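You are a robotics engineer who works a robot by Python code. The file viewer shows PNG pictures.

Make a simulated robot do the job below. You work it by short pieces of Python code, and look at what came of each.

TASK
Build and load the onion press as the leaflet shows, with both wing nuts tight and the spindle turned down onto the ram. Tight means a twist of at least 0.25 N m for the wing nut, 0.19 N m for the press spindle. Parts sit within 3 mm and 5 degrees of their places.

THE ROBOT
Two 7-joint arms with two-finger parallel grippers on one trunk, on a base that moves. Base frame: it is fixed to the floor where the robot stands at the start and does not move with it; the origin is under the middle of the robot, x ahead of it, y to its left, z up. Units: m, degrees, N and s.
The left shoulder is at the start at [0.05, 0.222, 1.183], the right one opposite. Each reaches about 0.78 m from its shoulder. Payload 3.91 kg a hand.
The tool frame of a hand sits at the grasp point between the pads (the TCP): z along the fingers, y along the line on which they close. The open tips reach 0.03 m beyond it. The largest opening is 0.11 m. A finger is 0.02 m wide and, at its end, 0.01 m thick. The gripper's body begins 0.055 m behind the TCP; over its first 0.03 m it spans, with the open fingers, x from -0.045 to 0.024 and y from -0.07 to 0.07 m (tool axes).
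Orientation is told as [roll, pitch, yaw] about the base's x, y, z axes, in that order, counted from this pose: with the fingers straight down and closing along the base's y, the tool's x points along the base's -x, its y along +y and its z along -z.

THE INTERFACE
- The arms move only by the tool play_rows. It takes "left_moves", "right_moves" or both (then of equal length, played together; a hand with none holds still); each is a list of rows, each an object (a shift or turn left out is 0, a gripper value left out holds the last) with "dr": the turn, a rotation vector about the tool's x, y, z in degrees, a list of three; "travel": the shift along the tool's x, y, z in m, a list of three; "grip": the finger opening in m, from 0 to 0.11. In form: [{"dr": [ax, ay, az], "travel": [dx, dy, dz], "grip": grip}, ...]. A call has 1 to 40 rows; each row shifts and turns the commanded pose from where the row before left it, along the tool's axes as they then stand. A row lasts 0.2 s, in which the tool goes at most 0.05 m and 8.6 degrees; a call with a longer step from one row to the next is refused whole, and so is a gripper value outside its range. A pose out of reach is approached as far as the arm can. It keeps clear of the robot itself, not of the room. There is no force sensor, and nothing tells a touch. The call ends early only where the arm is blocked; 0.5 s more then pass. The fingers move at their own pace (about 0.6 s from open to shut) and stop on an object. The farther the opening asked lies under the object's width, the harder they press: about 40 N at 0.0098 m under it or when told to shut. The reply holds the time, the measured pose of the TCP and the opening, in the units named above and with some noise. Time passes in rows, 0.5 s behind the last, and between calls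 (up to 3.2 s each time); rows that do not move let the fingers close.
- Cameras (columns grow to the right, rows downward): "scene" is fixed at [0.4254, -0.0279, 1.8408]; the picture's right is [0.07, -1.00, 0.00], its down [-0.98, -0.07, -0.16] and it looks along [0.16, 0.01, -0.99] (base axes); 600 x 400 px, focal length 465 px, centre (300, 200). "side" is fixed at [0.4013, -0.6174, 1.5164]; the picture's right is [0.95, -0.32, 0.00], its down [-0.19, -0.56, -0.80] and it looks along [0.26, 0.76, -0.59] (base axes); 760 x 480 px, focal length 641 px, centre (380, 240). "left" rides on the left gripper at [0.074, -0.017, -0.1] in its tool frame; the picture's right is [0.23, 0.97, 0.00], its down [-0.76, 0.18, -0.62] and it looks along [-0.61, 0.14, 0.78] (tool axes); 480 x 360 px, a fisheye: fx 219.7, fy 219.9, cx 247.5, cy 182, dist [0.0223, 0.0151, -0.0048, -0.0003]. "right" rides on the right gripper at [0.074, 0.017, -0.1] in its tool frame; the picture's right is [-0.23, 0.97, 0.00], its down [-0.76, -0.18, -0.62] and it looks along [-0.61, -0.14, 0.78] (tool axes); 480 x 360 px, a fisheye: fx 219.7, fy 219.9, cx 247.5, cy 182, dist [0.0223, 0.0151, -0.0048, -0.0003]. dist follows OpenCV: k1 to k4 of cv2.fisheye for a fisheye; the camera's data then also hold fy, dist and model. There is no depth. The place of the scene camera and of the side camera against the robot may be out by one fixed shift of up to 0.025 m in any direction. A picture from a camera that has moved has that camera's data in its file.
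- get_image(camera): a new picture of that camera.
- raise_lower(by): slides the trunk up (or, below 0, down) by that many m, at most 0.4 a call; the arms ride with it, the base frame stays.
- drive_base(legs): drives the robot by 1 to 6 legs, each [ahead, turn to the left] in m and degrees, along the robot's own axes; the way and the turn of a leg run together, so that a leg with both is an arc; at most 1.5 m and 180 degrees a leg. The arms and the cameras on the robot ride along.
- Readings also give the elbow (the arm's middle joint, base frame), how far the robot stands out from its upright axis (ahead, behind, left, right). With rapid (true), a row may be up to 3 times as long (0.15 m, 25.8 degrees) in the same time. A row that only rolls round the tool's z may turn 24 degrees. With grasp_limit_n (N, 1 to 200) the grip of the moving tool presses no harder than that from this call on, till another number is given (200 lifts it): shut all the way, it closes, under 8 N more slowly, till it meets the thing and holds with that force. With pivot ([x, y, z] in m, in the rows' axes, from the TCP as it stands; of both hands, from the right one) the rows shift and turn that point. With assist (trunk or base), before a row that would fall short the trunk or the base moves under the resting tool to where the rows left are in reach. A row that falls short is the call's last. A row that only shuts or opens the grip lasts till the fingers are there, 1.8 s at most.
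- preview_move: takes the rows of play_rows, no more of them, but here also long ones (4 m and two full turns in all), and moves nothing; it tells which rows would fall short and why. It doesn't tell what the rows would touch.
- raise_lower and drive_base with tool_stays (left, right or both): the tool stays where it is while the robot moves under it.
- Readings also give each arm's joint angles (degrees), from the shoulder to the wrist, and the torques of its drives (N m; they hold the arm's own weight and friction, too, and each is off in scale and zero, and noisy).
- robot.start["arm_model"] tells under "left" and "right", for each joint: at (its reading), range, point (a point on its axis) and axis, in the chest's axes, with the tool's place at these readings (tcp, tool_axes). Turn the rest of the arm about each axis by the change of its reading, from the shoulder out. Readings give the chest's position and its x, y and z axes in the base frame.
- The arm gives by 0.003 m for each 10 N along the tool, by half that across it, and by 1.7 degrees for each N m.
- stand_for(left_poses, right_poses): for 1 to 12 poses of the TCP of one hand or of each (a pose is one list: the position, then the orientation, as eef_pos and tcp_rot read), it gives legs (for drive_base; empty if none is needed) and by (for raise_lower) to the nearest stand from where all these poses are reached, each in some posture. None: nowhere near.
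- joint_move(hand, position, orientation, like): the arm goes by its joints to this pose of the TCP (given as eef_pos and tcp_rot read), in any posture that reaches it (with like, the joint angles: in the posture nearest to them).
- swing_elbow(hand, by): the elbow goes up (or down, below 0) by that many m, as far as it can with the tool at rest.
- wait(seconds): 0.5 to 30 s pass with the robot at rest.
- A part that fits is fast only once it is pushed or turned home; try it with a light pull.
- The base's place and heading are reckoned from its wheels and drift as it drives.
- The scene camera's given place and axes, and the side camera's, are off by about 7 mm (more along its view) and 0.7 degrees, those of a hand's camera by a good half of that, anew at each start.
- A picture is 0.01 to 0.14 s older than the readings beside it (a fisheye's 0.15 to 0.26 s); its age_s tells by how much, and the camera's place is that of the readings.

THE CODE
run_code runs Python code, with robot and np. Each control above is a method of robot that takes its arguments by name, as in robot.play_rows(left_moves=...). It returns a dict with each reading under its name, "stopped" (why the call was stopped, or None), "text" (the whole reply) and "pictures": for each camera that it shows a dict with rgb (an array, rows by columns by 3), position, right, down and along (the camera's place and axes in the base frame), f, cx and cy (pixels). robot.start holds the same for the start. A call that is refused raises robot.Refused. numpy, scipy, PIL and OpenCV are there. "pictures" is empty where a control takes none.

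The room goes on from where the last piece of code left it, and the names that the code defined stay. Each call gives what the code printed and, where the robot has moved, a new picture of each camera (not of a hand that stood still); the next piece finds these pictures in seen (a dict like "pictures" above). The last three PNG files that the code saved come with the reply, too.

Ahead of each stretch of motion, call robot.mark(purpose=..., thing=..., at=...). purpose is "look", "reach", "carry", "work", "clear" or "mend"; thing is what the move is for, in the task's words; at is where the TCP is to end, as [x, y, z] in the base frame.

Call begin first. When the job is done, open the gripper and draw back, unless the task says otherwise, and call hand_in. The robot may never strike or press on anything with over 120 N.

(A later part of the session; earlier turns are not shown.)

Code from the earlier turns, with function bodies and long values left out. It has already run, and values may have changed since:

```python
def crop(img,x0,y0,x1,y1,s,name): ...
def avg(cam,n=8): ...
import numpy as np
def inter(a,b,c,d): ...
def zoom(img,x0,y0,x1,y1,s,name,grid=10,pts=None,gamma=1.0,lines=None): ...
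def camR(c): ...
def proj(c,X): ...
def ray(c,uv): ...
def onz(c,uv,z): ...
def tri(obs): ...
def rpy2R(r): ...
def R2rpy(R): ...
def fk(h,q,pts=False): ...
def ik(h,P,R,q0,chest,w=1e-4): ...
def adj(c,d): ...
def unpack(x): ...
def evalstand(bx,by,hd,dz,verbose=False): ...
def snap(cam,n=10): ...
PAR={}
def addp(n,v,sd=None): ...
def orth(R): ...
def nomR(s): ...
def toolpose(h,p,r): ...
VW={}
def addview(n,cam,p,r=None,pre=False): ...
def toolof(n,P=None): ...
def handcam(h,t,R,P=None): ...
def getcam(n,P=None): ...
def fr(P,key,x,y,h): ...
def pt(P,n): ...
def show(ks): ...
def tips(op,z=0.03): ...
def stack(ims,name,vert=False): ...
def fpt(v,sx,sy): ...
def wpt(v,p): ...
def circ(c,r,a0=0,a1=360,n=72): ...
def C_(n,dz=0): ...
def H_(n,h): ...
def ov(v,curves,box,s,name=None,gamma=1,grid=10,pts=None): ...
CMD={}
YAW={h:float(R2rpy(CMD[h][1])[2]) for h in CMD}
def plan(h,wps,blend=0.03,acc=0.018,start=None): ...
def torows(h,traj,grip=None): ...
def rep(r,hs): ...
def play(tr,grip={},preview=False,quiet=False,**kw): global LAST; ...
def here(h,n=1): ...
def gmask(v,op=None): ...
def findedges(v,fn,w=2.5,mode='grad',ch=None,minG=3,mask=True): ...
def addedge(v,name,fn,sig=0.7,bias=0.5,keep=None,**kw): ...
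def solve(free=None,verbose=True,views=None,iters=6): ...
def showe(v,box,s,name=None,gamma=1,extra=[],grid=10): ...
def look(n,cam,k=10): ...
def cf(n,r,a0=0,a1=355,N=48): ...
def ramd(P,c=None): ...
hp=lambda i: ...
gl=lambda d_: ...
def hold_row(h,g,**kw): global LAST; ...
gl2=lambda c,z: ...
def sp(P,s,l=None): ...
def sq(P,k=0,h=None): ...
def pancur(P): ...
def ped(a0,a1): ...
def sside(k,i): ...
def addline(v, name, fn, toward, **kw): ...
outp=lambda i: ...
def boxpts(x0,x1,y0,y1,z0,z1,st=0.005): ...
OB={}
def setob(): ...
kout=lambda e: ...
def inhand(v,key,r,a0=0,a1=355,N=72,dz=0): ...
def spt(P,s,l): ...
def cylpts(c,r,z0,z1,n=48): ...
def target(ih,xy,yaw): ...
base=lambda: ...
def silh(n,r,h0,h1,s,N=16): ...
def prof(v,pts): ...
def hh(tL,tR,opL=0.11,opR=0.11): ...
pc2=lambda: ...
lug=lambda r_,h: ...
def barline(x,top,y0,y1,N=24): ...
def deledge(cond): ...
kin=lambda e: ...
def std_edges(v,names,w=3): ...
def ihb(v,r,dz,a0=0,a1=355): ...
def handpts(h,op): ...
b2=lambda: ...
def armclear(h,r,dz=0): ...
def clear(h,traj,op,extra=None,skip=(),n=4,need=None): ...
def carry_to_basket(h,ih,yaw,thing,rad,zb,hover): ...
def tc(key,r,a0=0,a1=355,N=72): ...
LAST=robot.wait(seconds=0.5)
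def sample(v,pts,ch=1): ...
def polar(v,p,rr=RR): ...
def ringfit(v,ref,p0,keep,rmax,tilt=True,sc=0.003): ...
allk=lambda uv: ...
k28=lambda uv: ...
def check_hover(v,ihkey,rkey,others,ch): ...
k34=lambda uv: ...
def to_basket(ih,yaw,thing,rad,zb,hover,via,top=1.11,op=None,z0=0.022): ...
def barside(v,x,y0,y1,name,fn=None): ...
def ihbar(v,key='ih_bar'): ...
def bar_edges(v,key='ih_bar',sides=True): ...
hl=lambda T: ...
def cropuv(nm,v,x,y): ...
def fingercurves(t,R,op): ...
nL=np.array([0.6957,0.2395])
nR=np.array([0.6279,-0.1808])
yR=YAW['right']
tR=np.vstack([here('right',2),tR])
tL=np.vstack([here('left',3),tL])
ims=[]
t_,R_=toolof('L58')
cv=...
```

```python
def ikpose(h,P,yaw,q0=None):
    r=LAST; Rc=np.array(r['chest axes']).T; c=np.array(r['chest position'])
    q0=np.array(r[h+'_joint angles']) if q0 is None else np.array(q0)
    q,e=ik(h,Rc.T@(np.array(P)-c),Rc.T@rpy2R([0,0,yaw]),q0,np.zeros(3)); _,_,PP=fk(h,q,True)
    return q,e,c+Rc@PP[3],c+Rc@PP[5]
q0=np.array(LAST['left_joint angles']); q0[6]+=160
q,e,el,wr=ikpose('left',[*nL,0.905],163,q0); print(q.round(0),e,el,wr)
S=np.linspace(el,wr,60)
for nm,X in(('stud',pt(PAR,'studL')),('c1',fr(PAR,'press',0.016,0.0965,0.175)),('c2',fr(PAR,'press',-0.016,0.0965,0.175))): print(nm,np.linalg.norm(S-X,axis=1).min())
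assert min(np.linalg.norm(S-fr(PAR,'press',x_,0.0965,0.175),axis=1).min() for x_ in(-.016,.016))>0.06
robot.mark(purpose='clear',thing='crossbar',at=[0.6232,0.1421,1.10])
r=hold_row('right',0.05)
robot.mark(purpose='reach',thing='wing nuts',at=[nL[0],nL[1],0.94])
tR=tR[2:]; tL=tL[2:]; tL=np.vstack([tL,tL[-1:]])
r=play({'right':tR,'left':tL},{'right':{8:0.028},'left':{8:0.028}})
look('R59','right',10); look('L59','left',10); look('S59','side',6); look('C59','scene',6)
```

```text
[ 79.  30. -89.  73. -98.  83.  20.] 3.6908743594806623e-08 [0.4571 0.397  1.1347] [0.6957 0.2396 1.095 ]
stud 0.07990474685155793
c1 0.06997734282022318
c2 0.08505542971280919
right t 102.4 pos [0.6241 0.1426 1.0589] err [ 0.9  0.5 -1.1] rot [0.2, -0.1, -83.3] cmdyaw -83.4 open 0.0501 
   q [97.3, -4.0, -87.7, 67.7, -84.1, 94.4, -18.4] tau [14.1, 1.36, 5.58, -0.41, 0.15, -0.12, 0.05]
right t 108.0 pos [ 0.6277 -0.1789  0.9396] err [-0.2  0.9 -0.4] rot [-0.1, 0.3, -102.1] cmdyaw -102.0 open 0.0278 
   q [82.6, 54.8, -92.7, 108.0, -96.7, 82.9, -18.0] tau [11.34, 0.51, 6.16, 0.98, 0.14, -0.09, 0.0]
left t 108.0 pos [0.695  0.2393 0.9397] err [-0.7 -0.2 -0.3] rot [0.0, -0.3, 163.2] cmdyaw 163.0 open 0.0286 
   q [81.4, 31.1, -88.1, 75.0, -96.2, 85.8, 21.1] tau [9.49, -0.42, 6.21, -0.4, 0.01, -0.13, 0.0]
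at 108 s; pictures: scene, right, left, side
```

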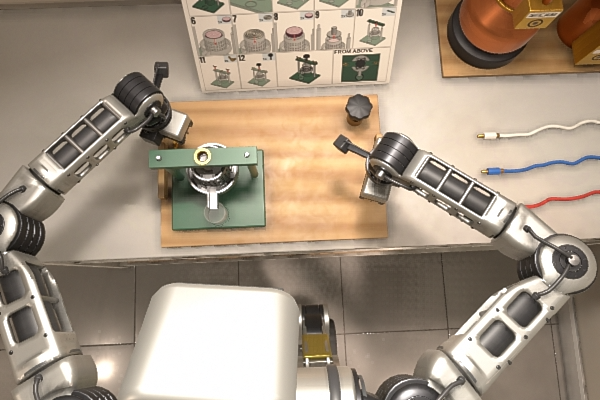

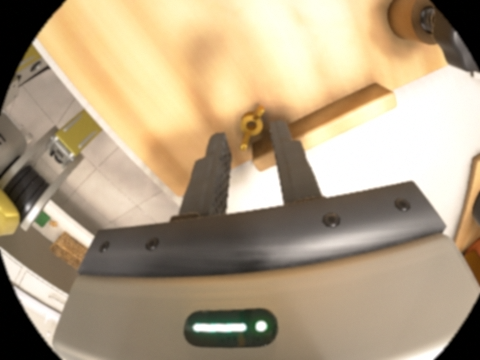

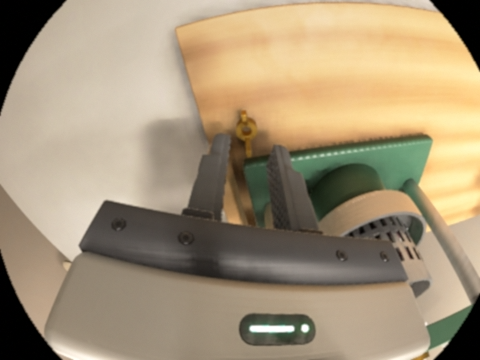

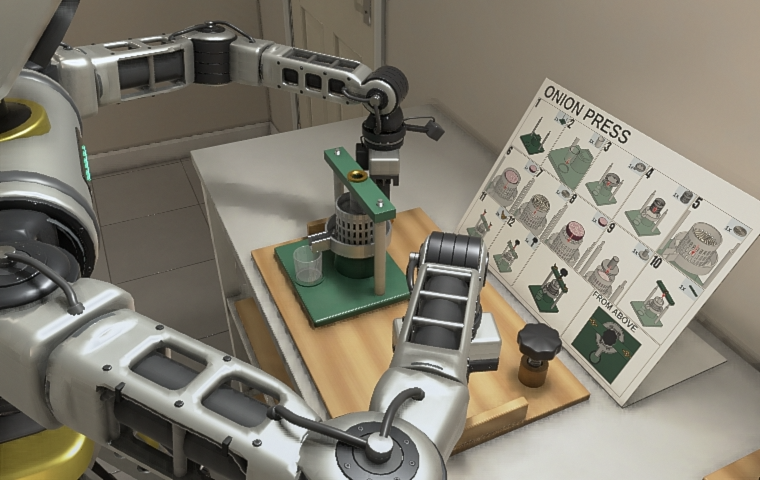

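```python
def nutcurves(c,ang,z0=0.869,rh=0.009,hh_=0.0105,R=np.eye(3)):
    d=np.array([np.cos(np.radians(ang)),np.sin(np.radians(ang)),0]); o=np.r_[c[:2],z0]; Z=np.array([0,0,1.])
    C=[circ([0,0,hh_],rh),circ([0,0,0],rh),circ([0,0,hh_],0.0037),np.array([d*0.0165+Z*0.0195,d*0.007+Z*hh_,-d*0.007+Z*hh_,-d*0.0165+Z*0.0195])]
    return [o+k@R.T for k in C]
def foot(P,yaw,op,z):
    R=rpy2R([0,0,yaw]); o=op/2
    return [np.r_[P[:2],z]+np.array([[.01,s*o,0],[.01,s*(o+.0105),0],[-.01,s*(o+.0105),0],[-.01,s*o,0],[.01,s*o,0]])@R.T for s in(1,-1)]
hRc=[np.array([[0.619,-0.2014,z],[0.7372,-0.188,z],[0.7386,-0.2,z],[0.6204,-0.2134,z],[0.619,-0.2014,z]]) for z in(0.898,0.869)]
hLc=[np.array([[0.6835,0.2592,z],[0.566,0.246,z],[0.5645,0.2585,z],[0.682,0.2722,z],[0.6835,0.2592,z]]) for z in(0.898,0.869)]
dens=lambda C:[np.vstack([np.linspace(c[i],c[i+1],6) for i in range(len(c)-1)]) for c in C]
tR_,_=toolof('R59'); tL_,_=toolof('L59'); print(tR_,tL_)
a=ov('R59',nutcurves(nR,42.5)+dens(hRc)+foot(tR_,-102,0.028,0.898),(215,95,305,180),9,gamma=0.8); b=ov('R59',[],(215,95,305,180),9,gamma=0.8)
stack([a,b],'a.png')
a=ov('L59',nutcurves(nL,3)+dens(hLc)+foot(tL_,163,0.028,0.898),(200,95,290,180),9,gamma=0.8); b=ov('L59',[],(200,95,290,180),9,gamma=0.8)
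stack([a,b],'b.png')
zoom(VW['S59'][1],300,130,420,260,8,'c.png',gamma=0.8,grid=0)
```

```text
[ 0.6281 -0.1781  0.94  ] [0.6955 0.2391 0.9392]
at 108 s; pictures: a.png, b.png, c.png
```

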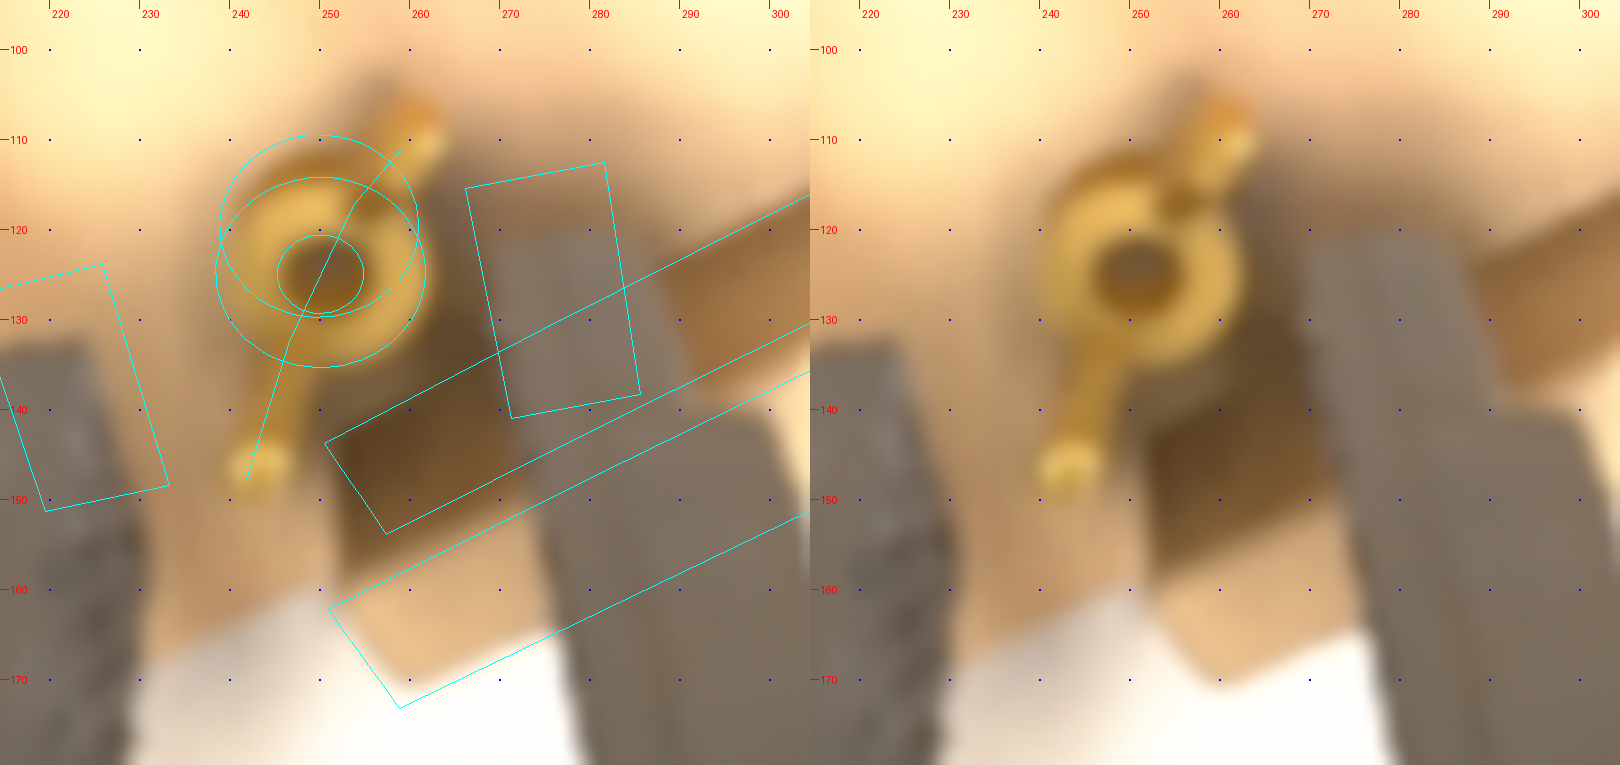

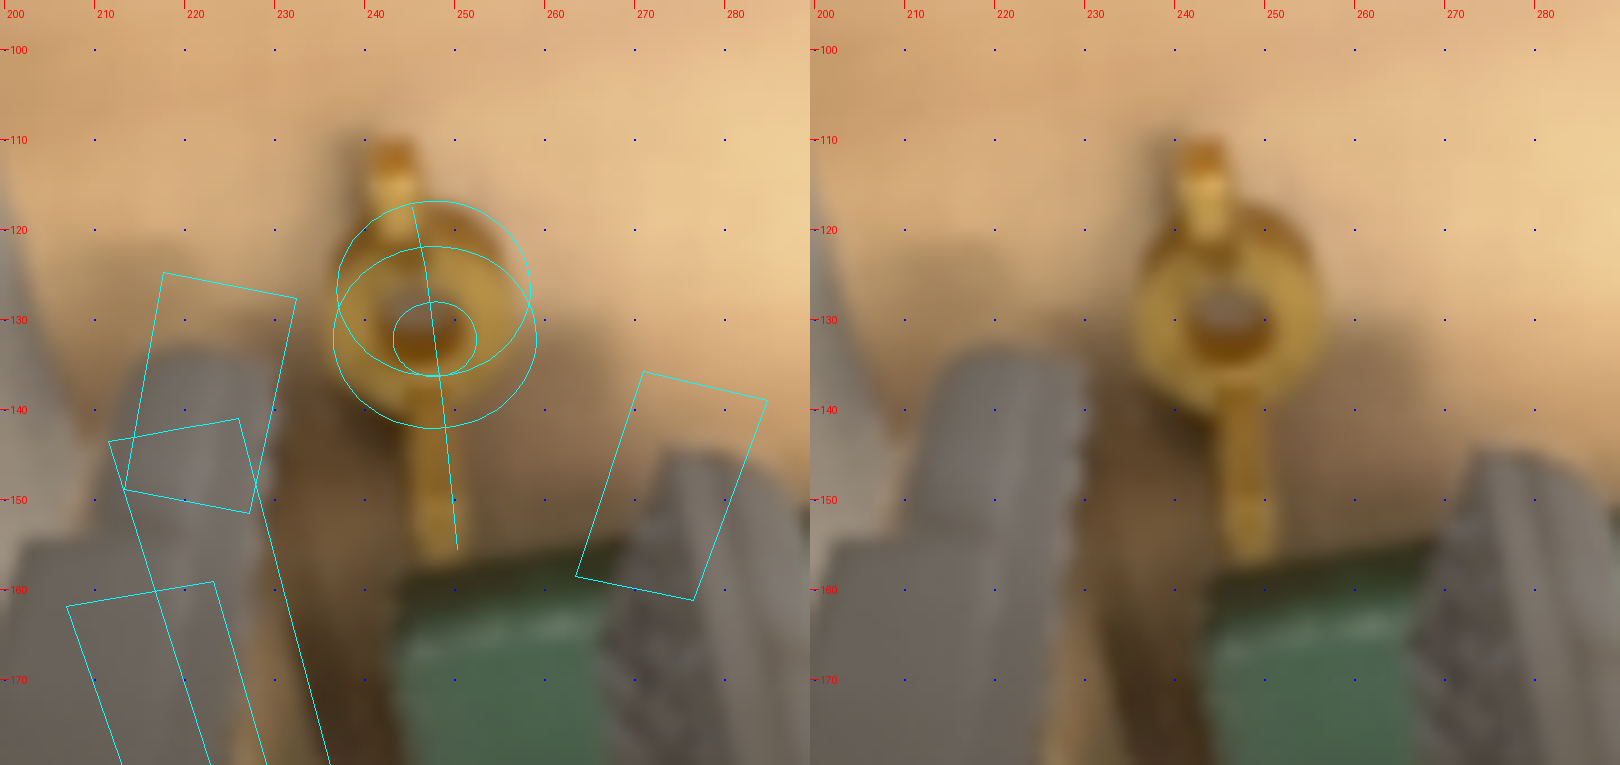

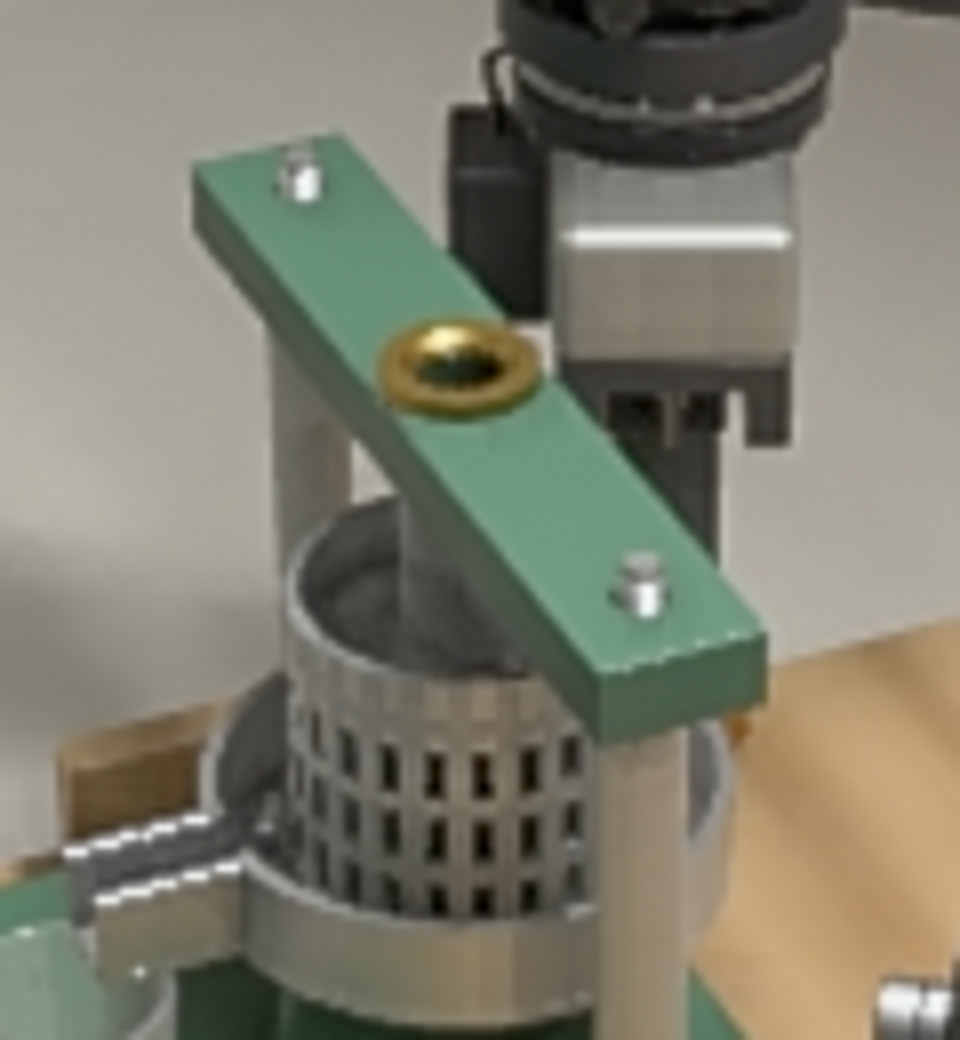

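```python
pR=onz(getcam('R59'),(251.0,125.3),0.879); pL=onz(getcam('L59'),(246.2,130.6),0.8793); print(pR,pL)
gR=CMD['right'][0][:2]+(pR[:2]-tR_[:2])+[0,0.0007]; gL=CMD['left'][0][:2]+(pL[:2]-tL_[:2]); print(gR,gL)
gR[1]=max(gR[1],-0.1812)
tR=plan('right',[((*gR,0.928),-102,0.012),((*gR,0.9032),-102,0.01)],blend=0.004,acc=0.008)
tL=plan('left',[((*gL,0.928),163,0.012),((*gL,0.9032),163,0.01)],blend=0.004,acc=0.008)
clear('right',tR,0.028,skip=('nutR',)); clear('left',tL,0.028,skip=('nutL',))
robot.mark(purpose='reach',thing='wing nuts',at=[gL[0],gL[1],0.9032])
r=play({'right':tR,'left':tL})
look('R60','right',8); look('L60','left',8)
tR_,_=toolof('R60'); tL_,_=toolof('L60'); print(tR_,tL_)
a=ov('R60',nutcurves(pR,42.5)+dens(hRc),(205,110,305,200),8,gamma=0.7); b=ov('L60',nutcurves(pL,3),(195,110,295,200),8,gamma=0.7)
stack([a,b],'a.png')
```

```text
[ 0.6283 -0.1815  0.879 ] [0.6971 0.2407 0.8793]
[ 0.6281 -0.1825] [0.6974 0.2411]
clearance [('hR8', (-0.0005, 4)), ('hR9', (0.0006, 4)), ('hR7', (0.0009, 4)), ('hR6', (0.002, 4))]
clearance [('bar8', (0.0091, 0)), ('bar7', (0.0092, 0)), ('pan', (0.0099, 4)), ('hL0', (0.0101, 1))]
right t 109.4 pos [ 0.6283 -0.1802  0.9025] err [ 0.1773  1.     -0.7   ] rot [-0.1, 0.3, -102.1] cmdyaw -102.0 open 0.0278 
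   q [78.4, 54.1, -94.4, 106.2, -100.4, 78.6, -18.3] tau [11.72, 1.08, 5.36, 1.24, 0.2, -0.15, 0.06]
left t 109.4 pos [0.6975 0.2401 0.9031] err [ 0.1175 -1.0016 -0.1   ] rot [0.0, -0.3, 163.1] cmdyaw 163.0 open 0.0286 
   q [78.0, 29.9, -89.3, 72.1, -98.1, 82.0, 19.8] tau [9.53, -0.03, 6.28, -0.05, -0.05, -0.16, 0.07]
[ 0.628  -0.1789  0.9027] [0.6974 0.24   0.9027]
at 109 s; pictures: scene, right, left, side, a.png
```

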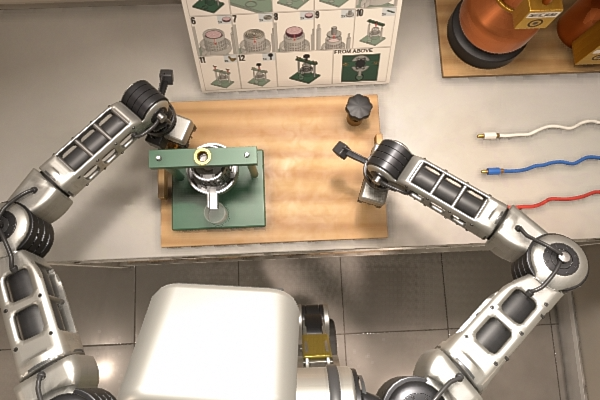

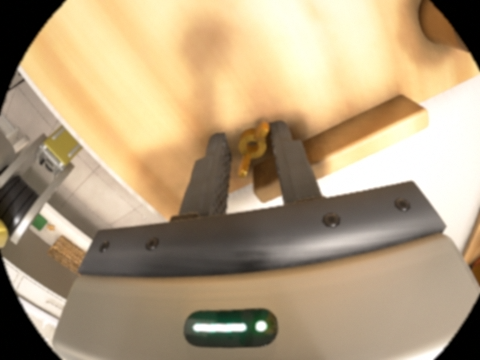

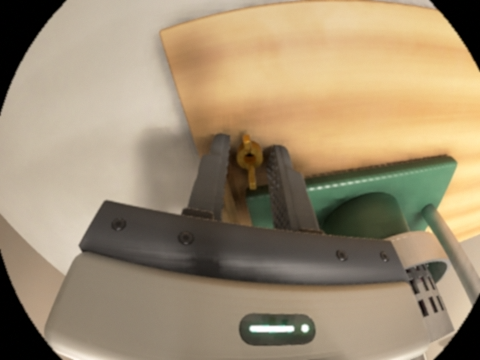

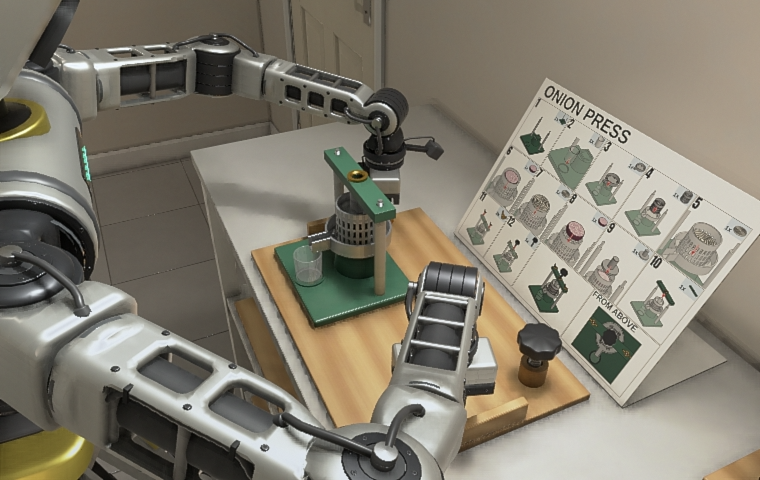

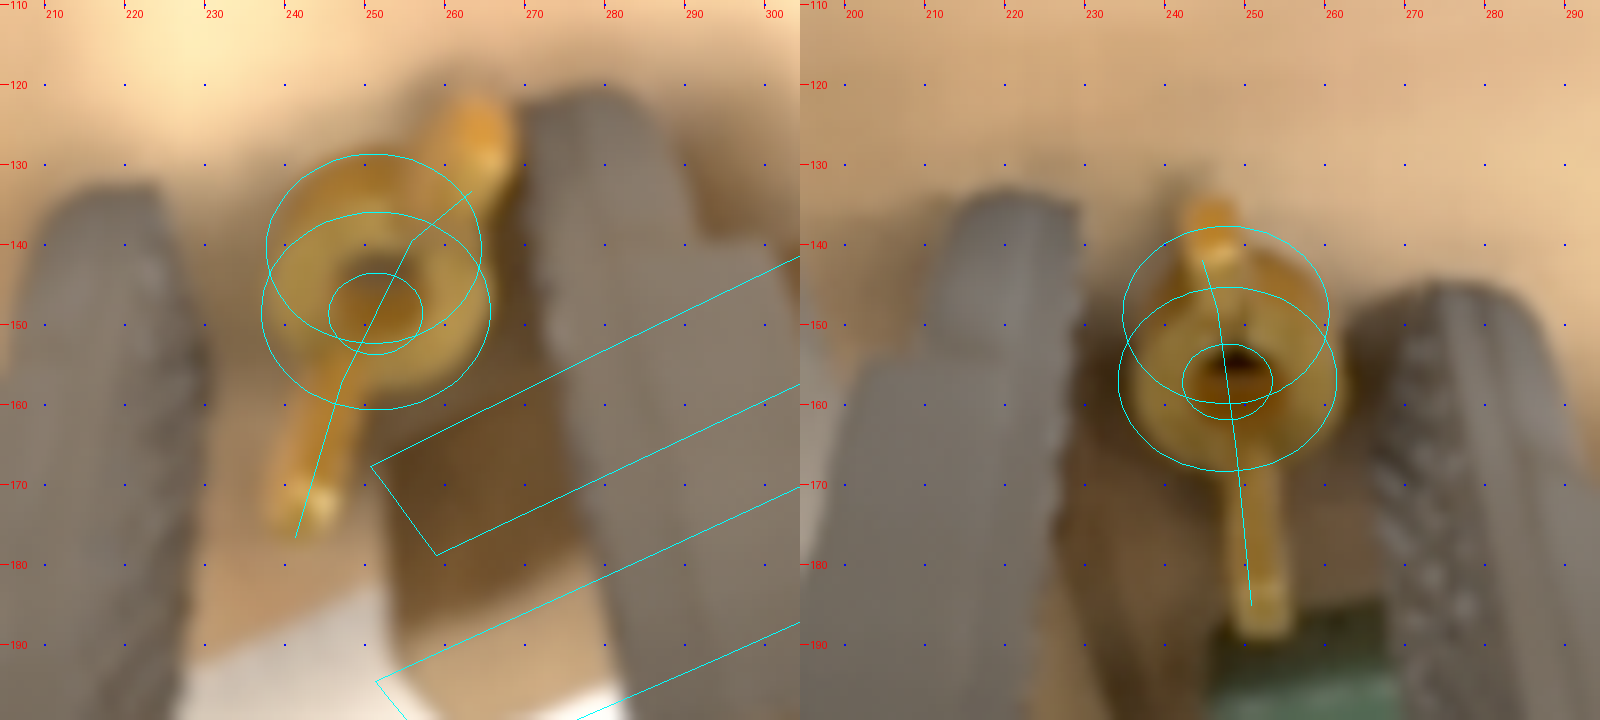

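```python
def intool(v,uv,zt):
    c=getcam(v); t,R=toolof(v); d=R.T@ray(c,uv); o=R.T@(c['position']-t); return o+d*(zt-o[2])/d[2]
print(intool('R60',(251.5,146.5),0.024),intool('L60',(249.3,158),0.024))
tR=plan('right',[((gR[0],gR[1]-0.0006,0.9032),-102,0.01)]); tR=np.vstack([tR[-1:]]*4); tL=here('left',4)
r=play({'right':tR,'left':tL},{'right':0.007,'left':0.007})
look('R61','right',10); look('L61','left',10)
a=ov('R61',[],(205,110,305,200),8,gamma=0.7); b=ov('L61',[],(195,110,295,200),8,gamma=0.7)
stack([a,b],'a.png')
```

```text
[-0.0014  0.0011  0.024 ] [-0.0011  0.0005  0.024 ]
right t 110.5 pos [ 0.6282 -0.1802  0.9023] err [ 0.0773  1.6    -0.9   ] rot [-0.1, 0.2, -102.1] cmdyaw -102.0 open 0.0149 
   q [78.4, 54.1, -94.4, 106.3, -100.4, 78.6, -18.3] tau [11.91, 1.0, 6.27, 0.91, 0.17, -0.08, 0.05]
left t 110.5 pos [0.6976 0.2402 0.9029] err [ 0.2175 -0.9016 -0.3   ] rot [0.0, -0.3, 163.1] cmdyaw 163.0 open 0.015 
   q [78.0, 29.9, -89.3, 72.1, -98.1, 82.0, 19.8] tau [9.79, 0.41, 6.08, 0.3, 0.0, -0.02, 0.07]
at 111 s; pictures: scene, right, left, side, a.png
```

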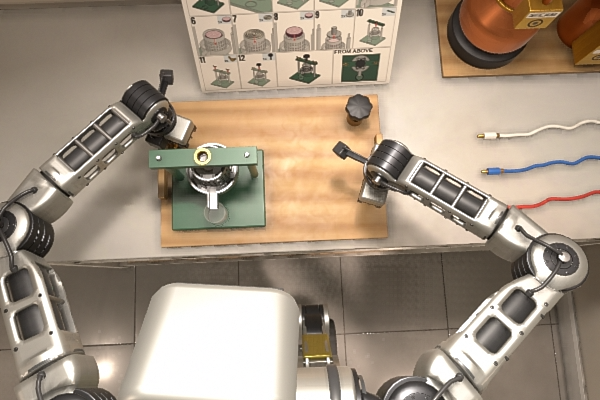

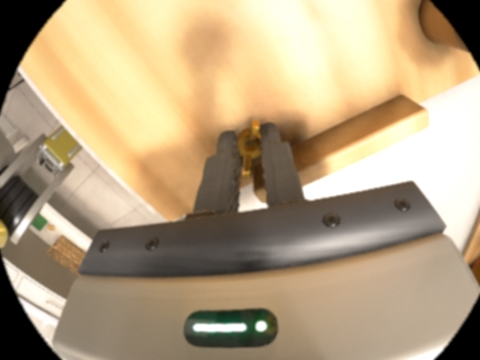

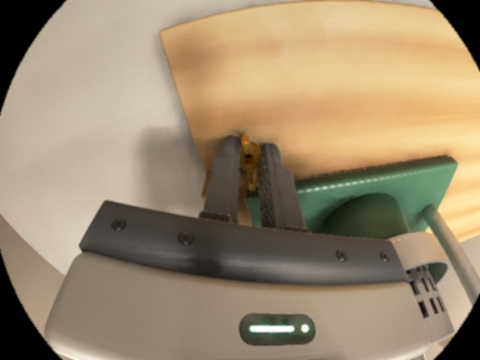

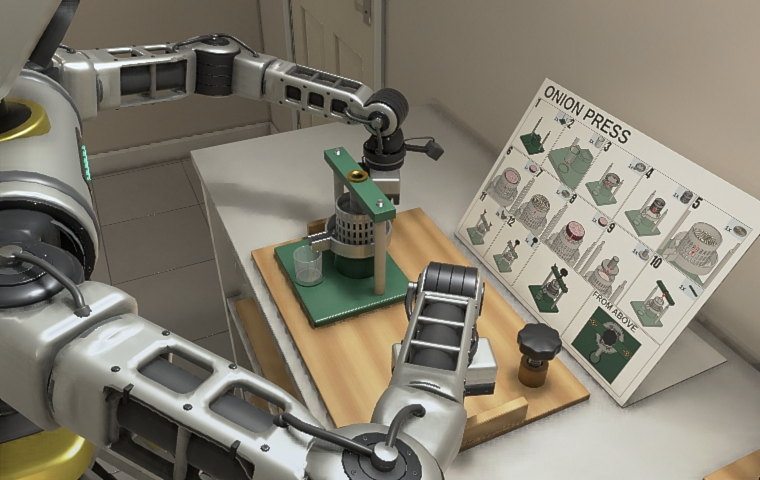

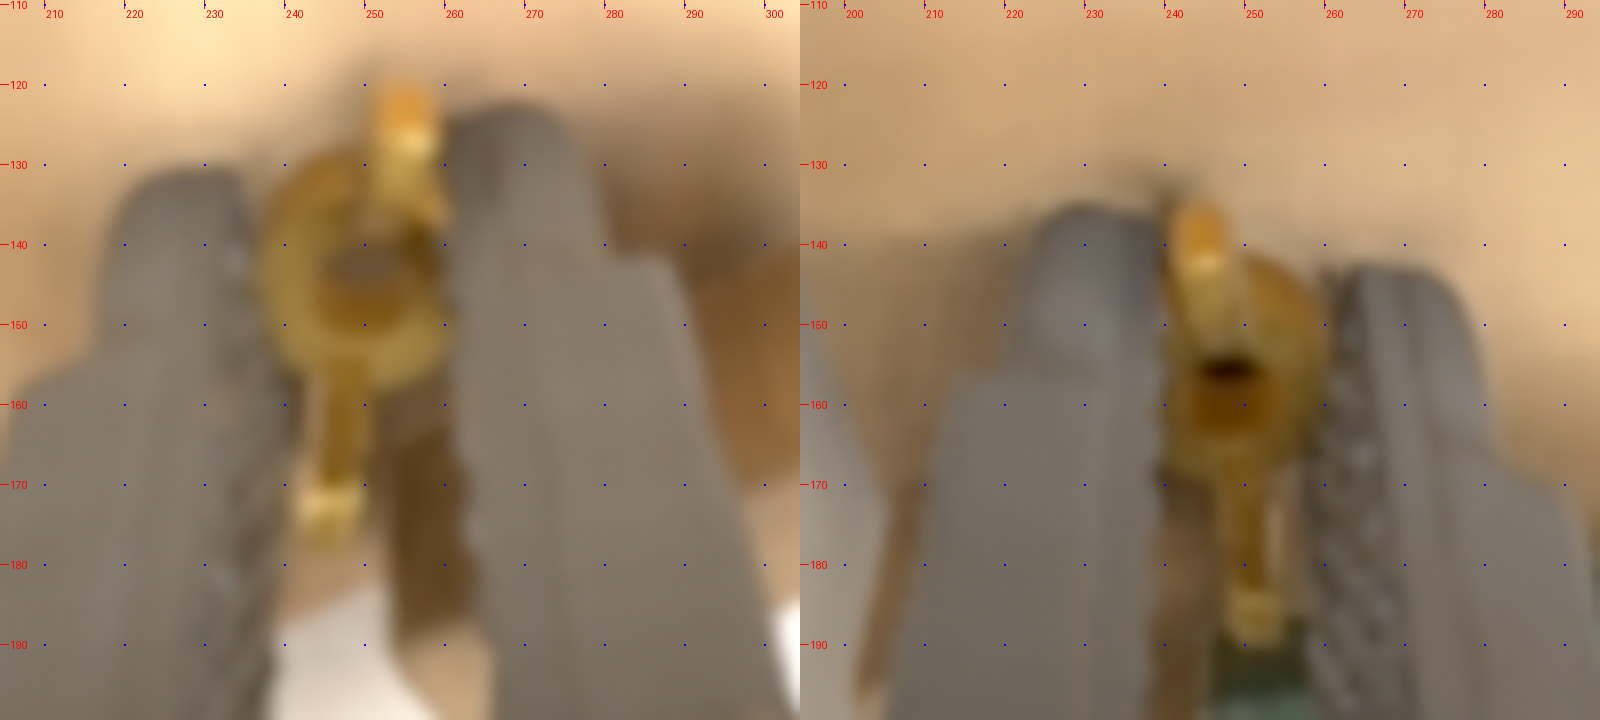

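```python
ihL=intool('L61',(248.3,158.8),0.0236); ihR=intool('R61',(249.7,145.5),0.0236); print(ihL,ihR)
sL=pt(PAR,'studL'); sR=pt(PAR,'studR')
cS=getcam('S59'); print(proj(cS,[sL,sR]))
q0=np.array(LAST['left_joint angles']); q0[6]=160
for yw in(300,310): print(ikpose('left',[*sL[:2],1.088],yw,q0))
yL0=308
xy=target(ihL,sL,yL0); print(xy)
tL=plan('left',[((gL[0],gL[1],0.95),163,0.03),((gL[0]+0.002,gL[1]+0.002,1.03),178,0.045),((0.69,0.238,1.112),235,0.047),((*xy,1.112),295,0.047),((*xy,1.090),yL0,0.03)],blend=[0.02,0.04,0.04,0.02])
nutpts=np.vstack([cylpts(ihL,0.009,0.0236,0.0336),boxpts(-.02,.02,-.008,.008,0.013,0.026)])
clear('left',tL[4:] if 0 else tL,0.015,extra=nutpts,skip=('nutL',),n=7)
print(len(tL)); play({'left':tL},preview=True)
```

```text
[-0.0016 -0.0001  0.0236] [-0.0003  0.0002  0.0236]
[[337.0124 148.8721]
 [379.8021 199.5306]]
(array([ 113.1209,   38.9198, -104.5042,   98.5672,  -72.323 ,   87.8732,  170.9998]), np.float64(3.2867298905388176e-07), array([0.4188, 0.4318, 1.2826]), array([0.6149, 0.2201, 1.278 ]))
(array([ 134.5968,   28.5359, -135.2092,   98.5733,  -52.3876,   69.0243,  170.9976]), np.float64(3.2364105162215576e-07), array([0.3982, 0.3873, 1.3697]), array([0.6148, 0.2201, 1.278 ]))
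[0.6139 0.2213]
clearance [('hL0', (0.0049, 1)), ('hL1', (0.0063, 0)), ('studL', (0.0068, 21)), ('hL2', (0.0087, 1)), ('bar8', (0.0102, 0)), ('pan', (0.0103, 0)), ('bar7', (0.0112, 1))]
22
22 rows: every row is in reach
at 111 s; pictures: scene, side
```

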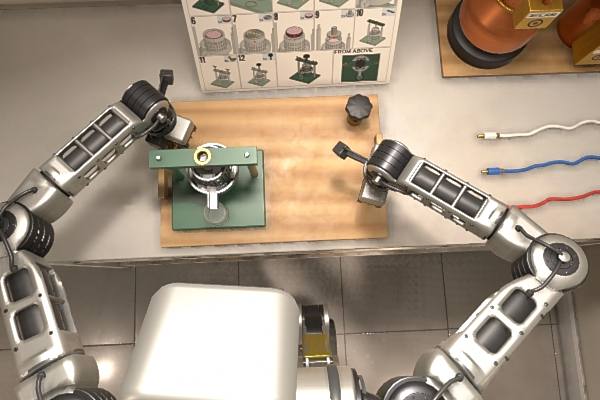

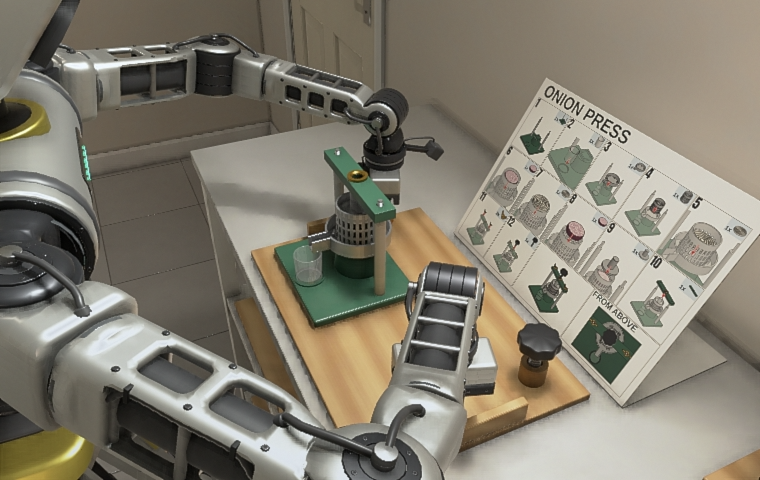

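```python
q0[6]=150; print(ikpose('left',[*sL[:2],1.088],280,q0))
yL0=288
xy=target(ihL,sL,yL0); print(xy)
tL=plan('left',[((gL[0],gL[1],0.95),163,0.03),((gL[0]+0.002,gL[1]+0.002,1.03),176,0.045),((0.69,0.238,1.112),222,0.047),((*xy,1.112),276,0.047),((*xy,1.0905),yL0,0.025)],blend=[0.02,0.04,0.04,0.02])
clear('left',tL,0.015,extra=nutpts,skip=('nutL',),n=5,need=0.004)
robot.mark(purpose='carry',thing='wing nut (left)',at=[xy[0],xy[1],1.084])
r=play({'left':np.vstack([tL,tL[-1:]])})
look('L62','left',12); look('S62','side',12); look('C62','scene',6)
tL_,RL_=toolof('L62'); print(tL_)
N=tL_+RL_@ihL
cv=[circ(sL,0.003),circ(sL-[0,0,0.008],0.004),circ(N,0.0085),circ(N-[0,0,0.01],0.0085)]
a=ov('L62',cv,(205,115,295,195),9,gamma=0.7); b=ov('L62',[],(205,115,295,195),9,gamma=0.7)
stack([a,b],'a.png')
a=ov('S62',cv,(315,120,360,165),16,gamma=0.7); b=ov('S62',[],(315,120,360,165),16,gamma=0.7)
stack([a,b],'b.png')
```

```text
(array([ 95.2497,  39.5536, -80.7252,  98.5641, -84.0002, 101.8323, 153.9281]), np.float64(3.3317362072334426e-08), array([0.4331, 0.4358, 1.2169]), array([0.6149, 0.2201, 1.278 ]))
[0.6144 0.2216]
clearance [('hL0', (0.0049, 1)), ('hL1', (0.0063, 0)), ('studL', (0.0073, 19)), ('hL2', (0.0087, 1)), ('pan', (0.0102, 0))]
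left t 114.9 pos [0.6147 0.2217 1.0905] err [0.2673 0.1316 0.    ] rot [-0.2, 0.0, -72.0] cmdyaw 288.0 open 0.015 
   q [101.3, 39.8, -87.0, 97.7, -79.7, 99.0, 160.9] tau [7.98, -1.16, 6.29, -2.22, 0.05, 0.04, 0.02]
[0.6148 0.2221 1.0901]
at 115 s; pictures: scene, left, side, a.png, b.png
```

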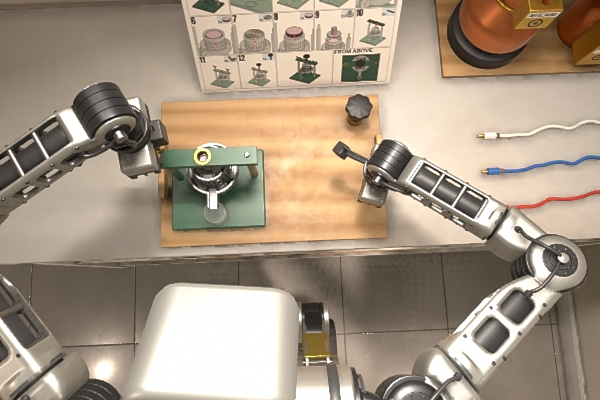

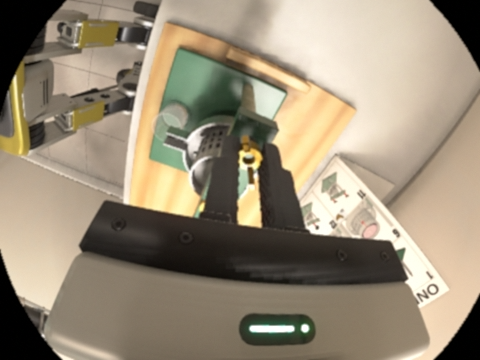

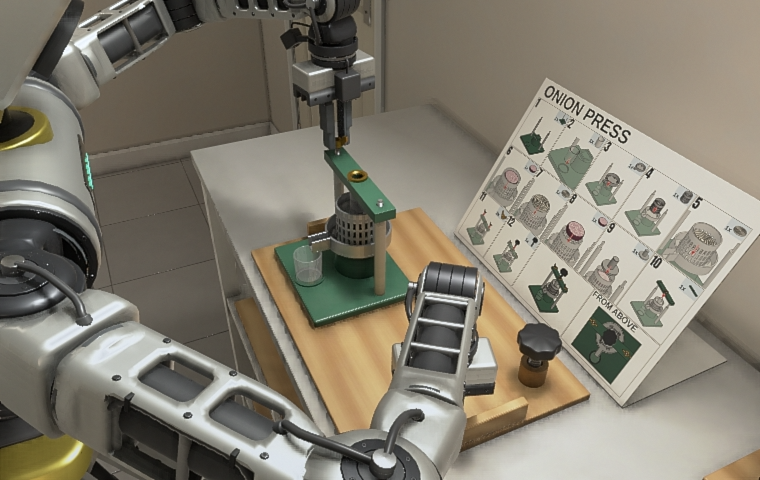

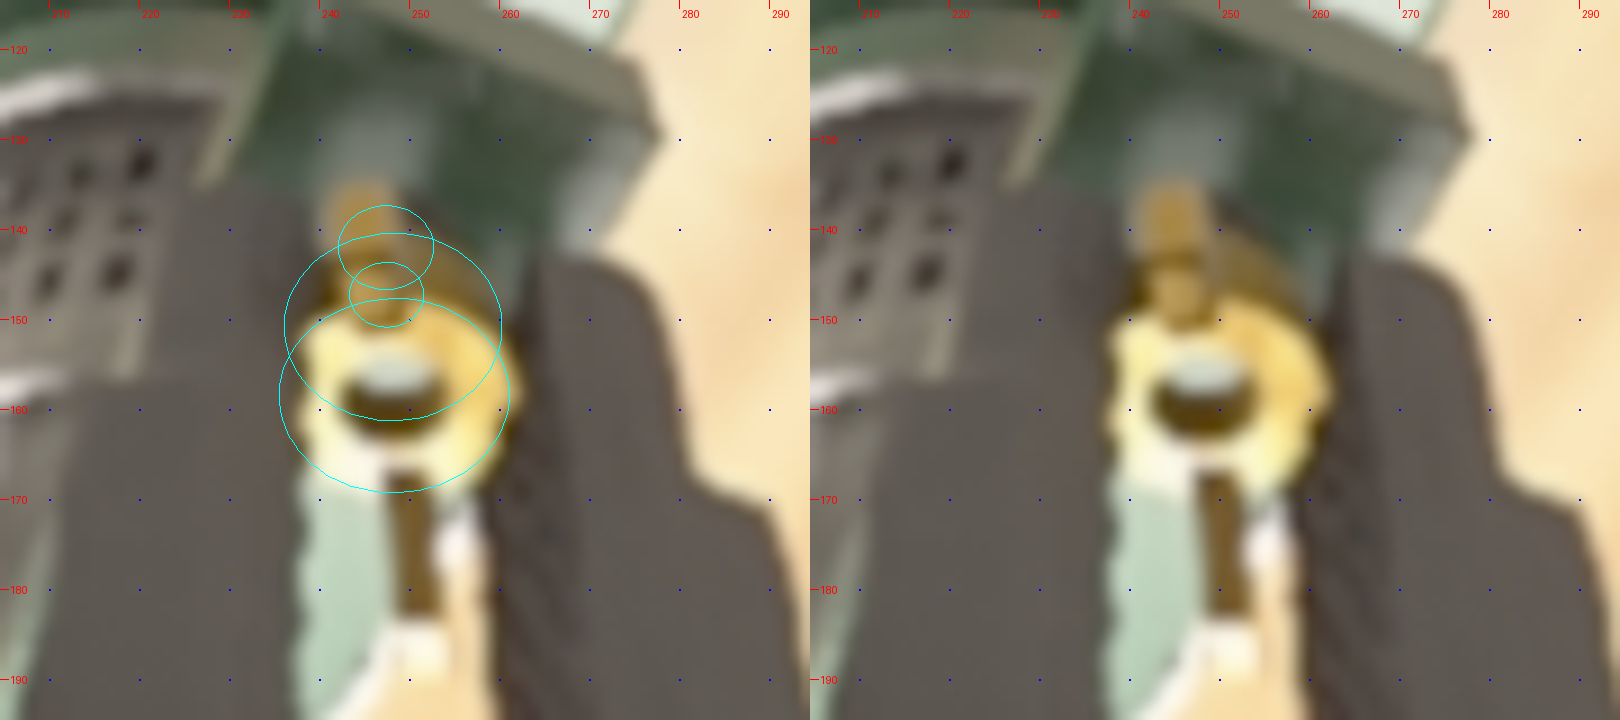

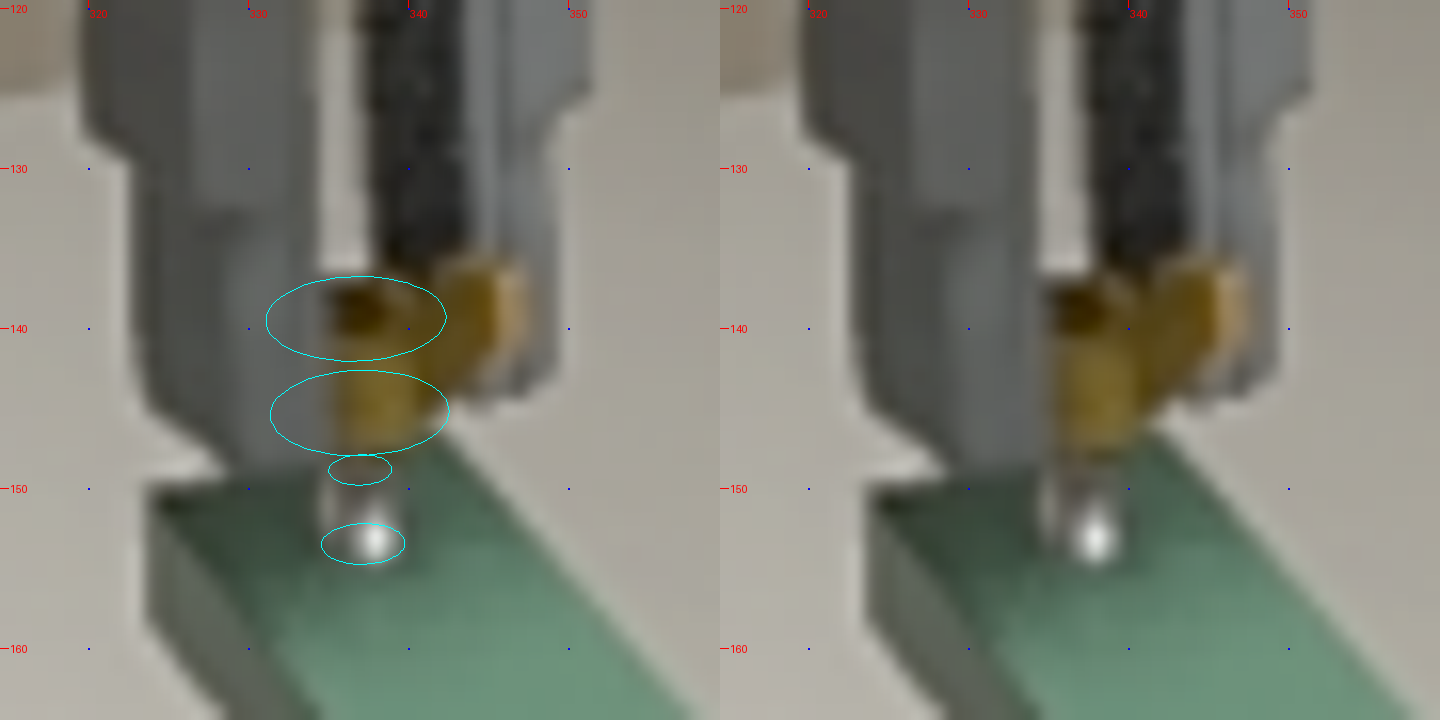

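```python
print(N,sL)
barrect=lambda h:fr(PAR,'press',np.array([.0158,.0158,-.0158,-.0158,.0158]),np.array([.0965,-.0965,-.0965,.0965,.0965]),h)
densN=lambda C,n=30:[np.vstack([np.linspace(c[i],c[i+1],n) for i in range(len(c)-1)]) for c in C]
cv2_=densN([barrect(0.175),barrect(0.159)])+[circ(pt(PAR,'pan2'),0.0511),circ(pt(PAR,'bask2'),0.0341)]+densN(hLc[:1])+densN([np.array([pt(PAR,'baseFL'),pt(PAR,'baseFR')]),np.array([pt(PAR,'baseFL'),pt(PAR,'baseFL')+pt(PAR,'baseBR')-pt(PAR,'baseFR')])])
ov('L62',cv2_,(140,30,320,200),6,'a.png',gamma=0.7)
ov('S62',densN([barrect(0.175),barrect(0.159)])+[circ([0.624,0.1426,1.0466],0.0152),circ(sR,0.003)],(310,130,410,230),10,'b.png',gamma=0.7)
```

```text
[0.6151 0.2204 1.0665] [0.6148 0.22   1.0506]
at 115 s; pictures: a.png, b.png
```

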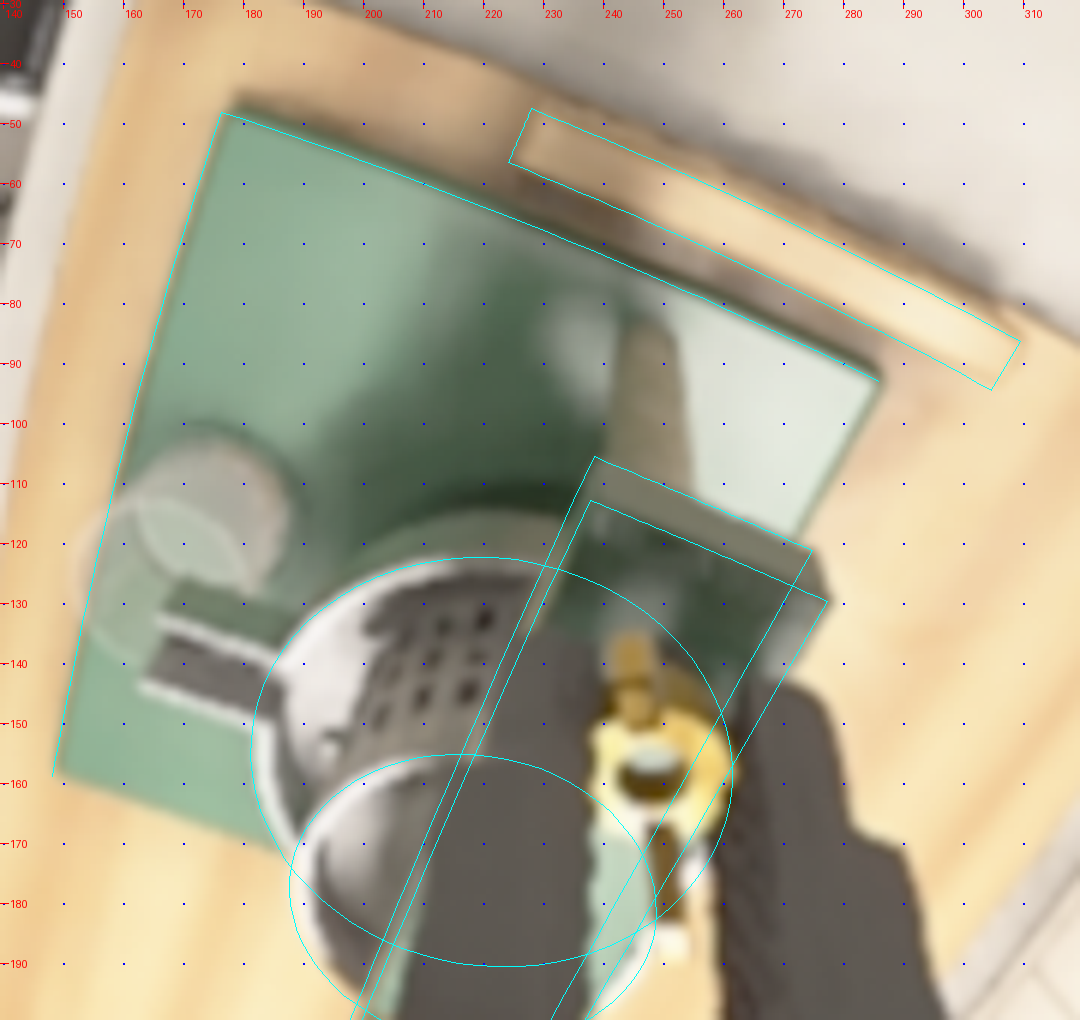

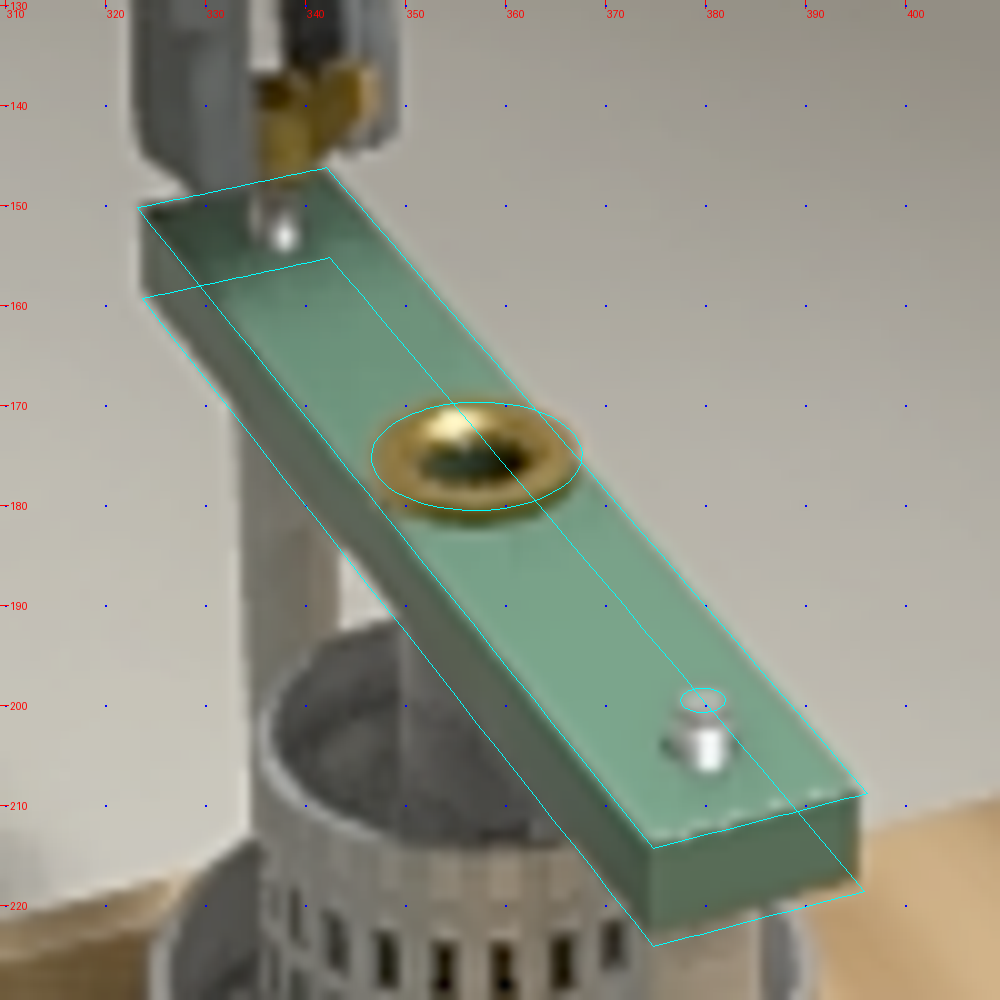

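```python
def meas(h,cam=None,k=12):
    """mean TCP pose from the camera data of still pictures"""
    ps=[];Rs=[]
    for i in range(k):
        p=robot.get_image(camera=h); ps.append(p.get(h+'_eef_pos',None)); 
    return p
axL=np.array([sL[0]-0.0003,sL[1]-0.0004])   # commanded axis
xy=target(ihL,axL,yL0)
tauL0=np.array(LAST['left_joint torques'])
tL=plan('left',[((*xy,1.087),yL0,0.004),((*xy,1.0805),yL0,0.002)],blend=0.001,acc=0.004)
r=play({'left':np.vstack([tL,tL[-1:]])})
print(np.array(r['left_joint torques'])-tauL0)
print(list(robot.get_image(camera='left').keys()))
look('L63','left',12); look('S63','side',12)
tL_,RL_=toolof('L63'); print(tL_)
N=tL_+RL_@ihL; print(N)
cv=[circ(sL,0.003),circ(sL-[0,0,0.008],0.004),circ(N,0.0085),circ(N-[0,0,0.01],0.0085)]
a=ov('L63',cv,(205,115,295,195),9,gamma=0.7); b=ov('L63',[],(205,115,295,195),9,gamma=0.7)
stack([a,b],'a.png')
a=ov('S63',cv,(315,120,360,165),16,gamma=0.7); b=ov('S63',[],(315,120,360,165),16,gamma=0.7)
stack([a,b],'b.png')
```

```text
left t 116.3 pos [0.6151 0.2215 1.0836] err [0.9673 0.3316 3.1   ] rot [0.0, 0.0, -72.2] cmdyaw 288.0 open 0.015 
   q [100.5, 40.0, -87.3, 98.2, -80.6, 98.1, 160.9] tau [6.15, -1.15, 5.1, -1.88, 0.12, -0.04, 0.04]
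[-1.83  0.01 -1.19  0.34  0.07 -0.08  0.02]
['stopped', 'text', 'taken', 'pictures']
[0.6152 0.2219 1.083 ]
[0.6157 0.2203 1.0594]
at 116 s; pictures: scene, left, side, a.png, b.png
```

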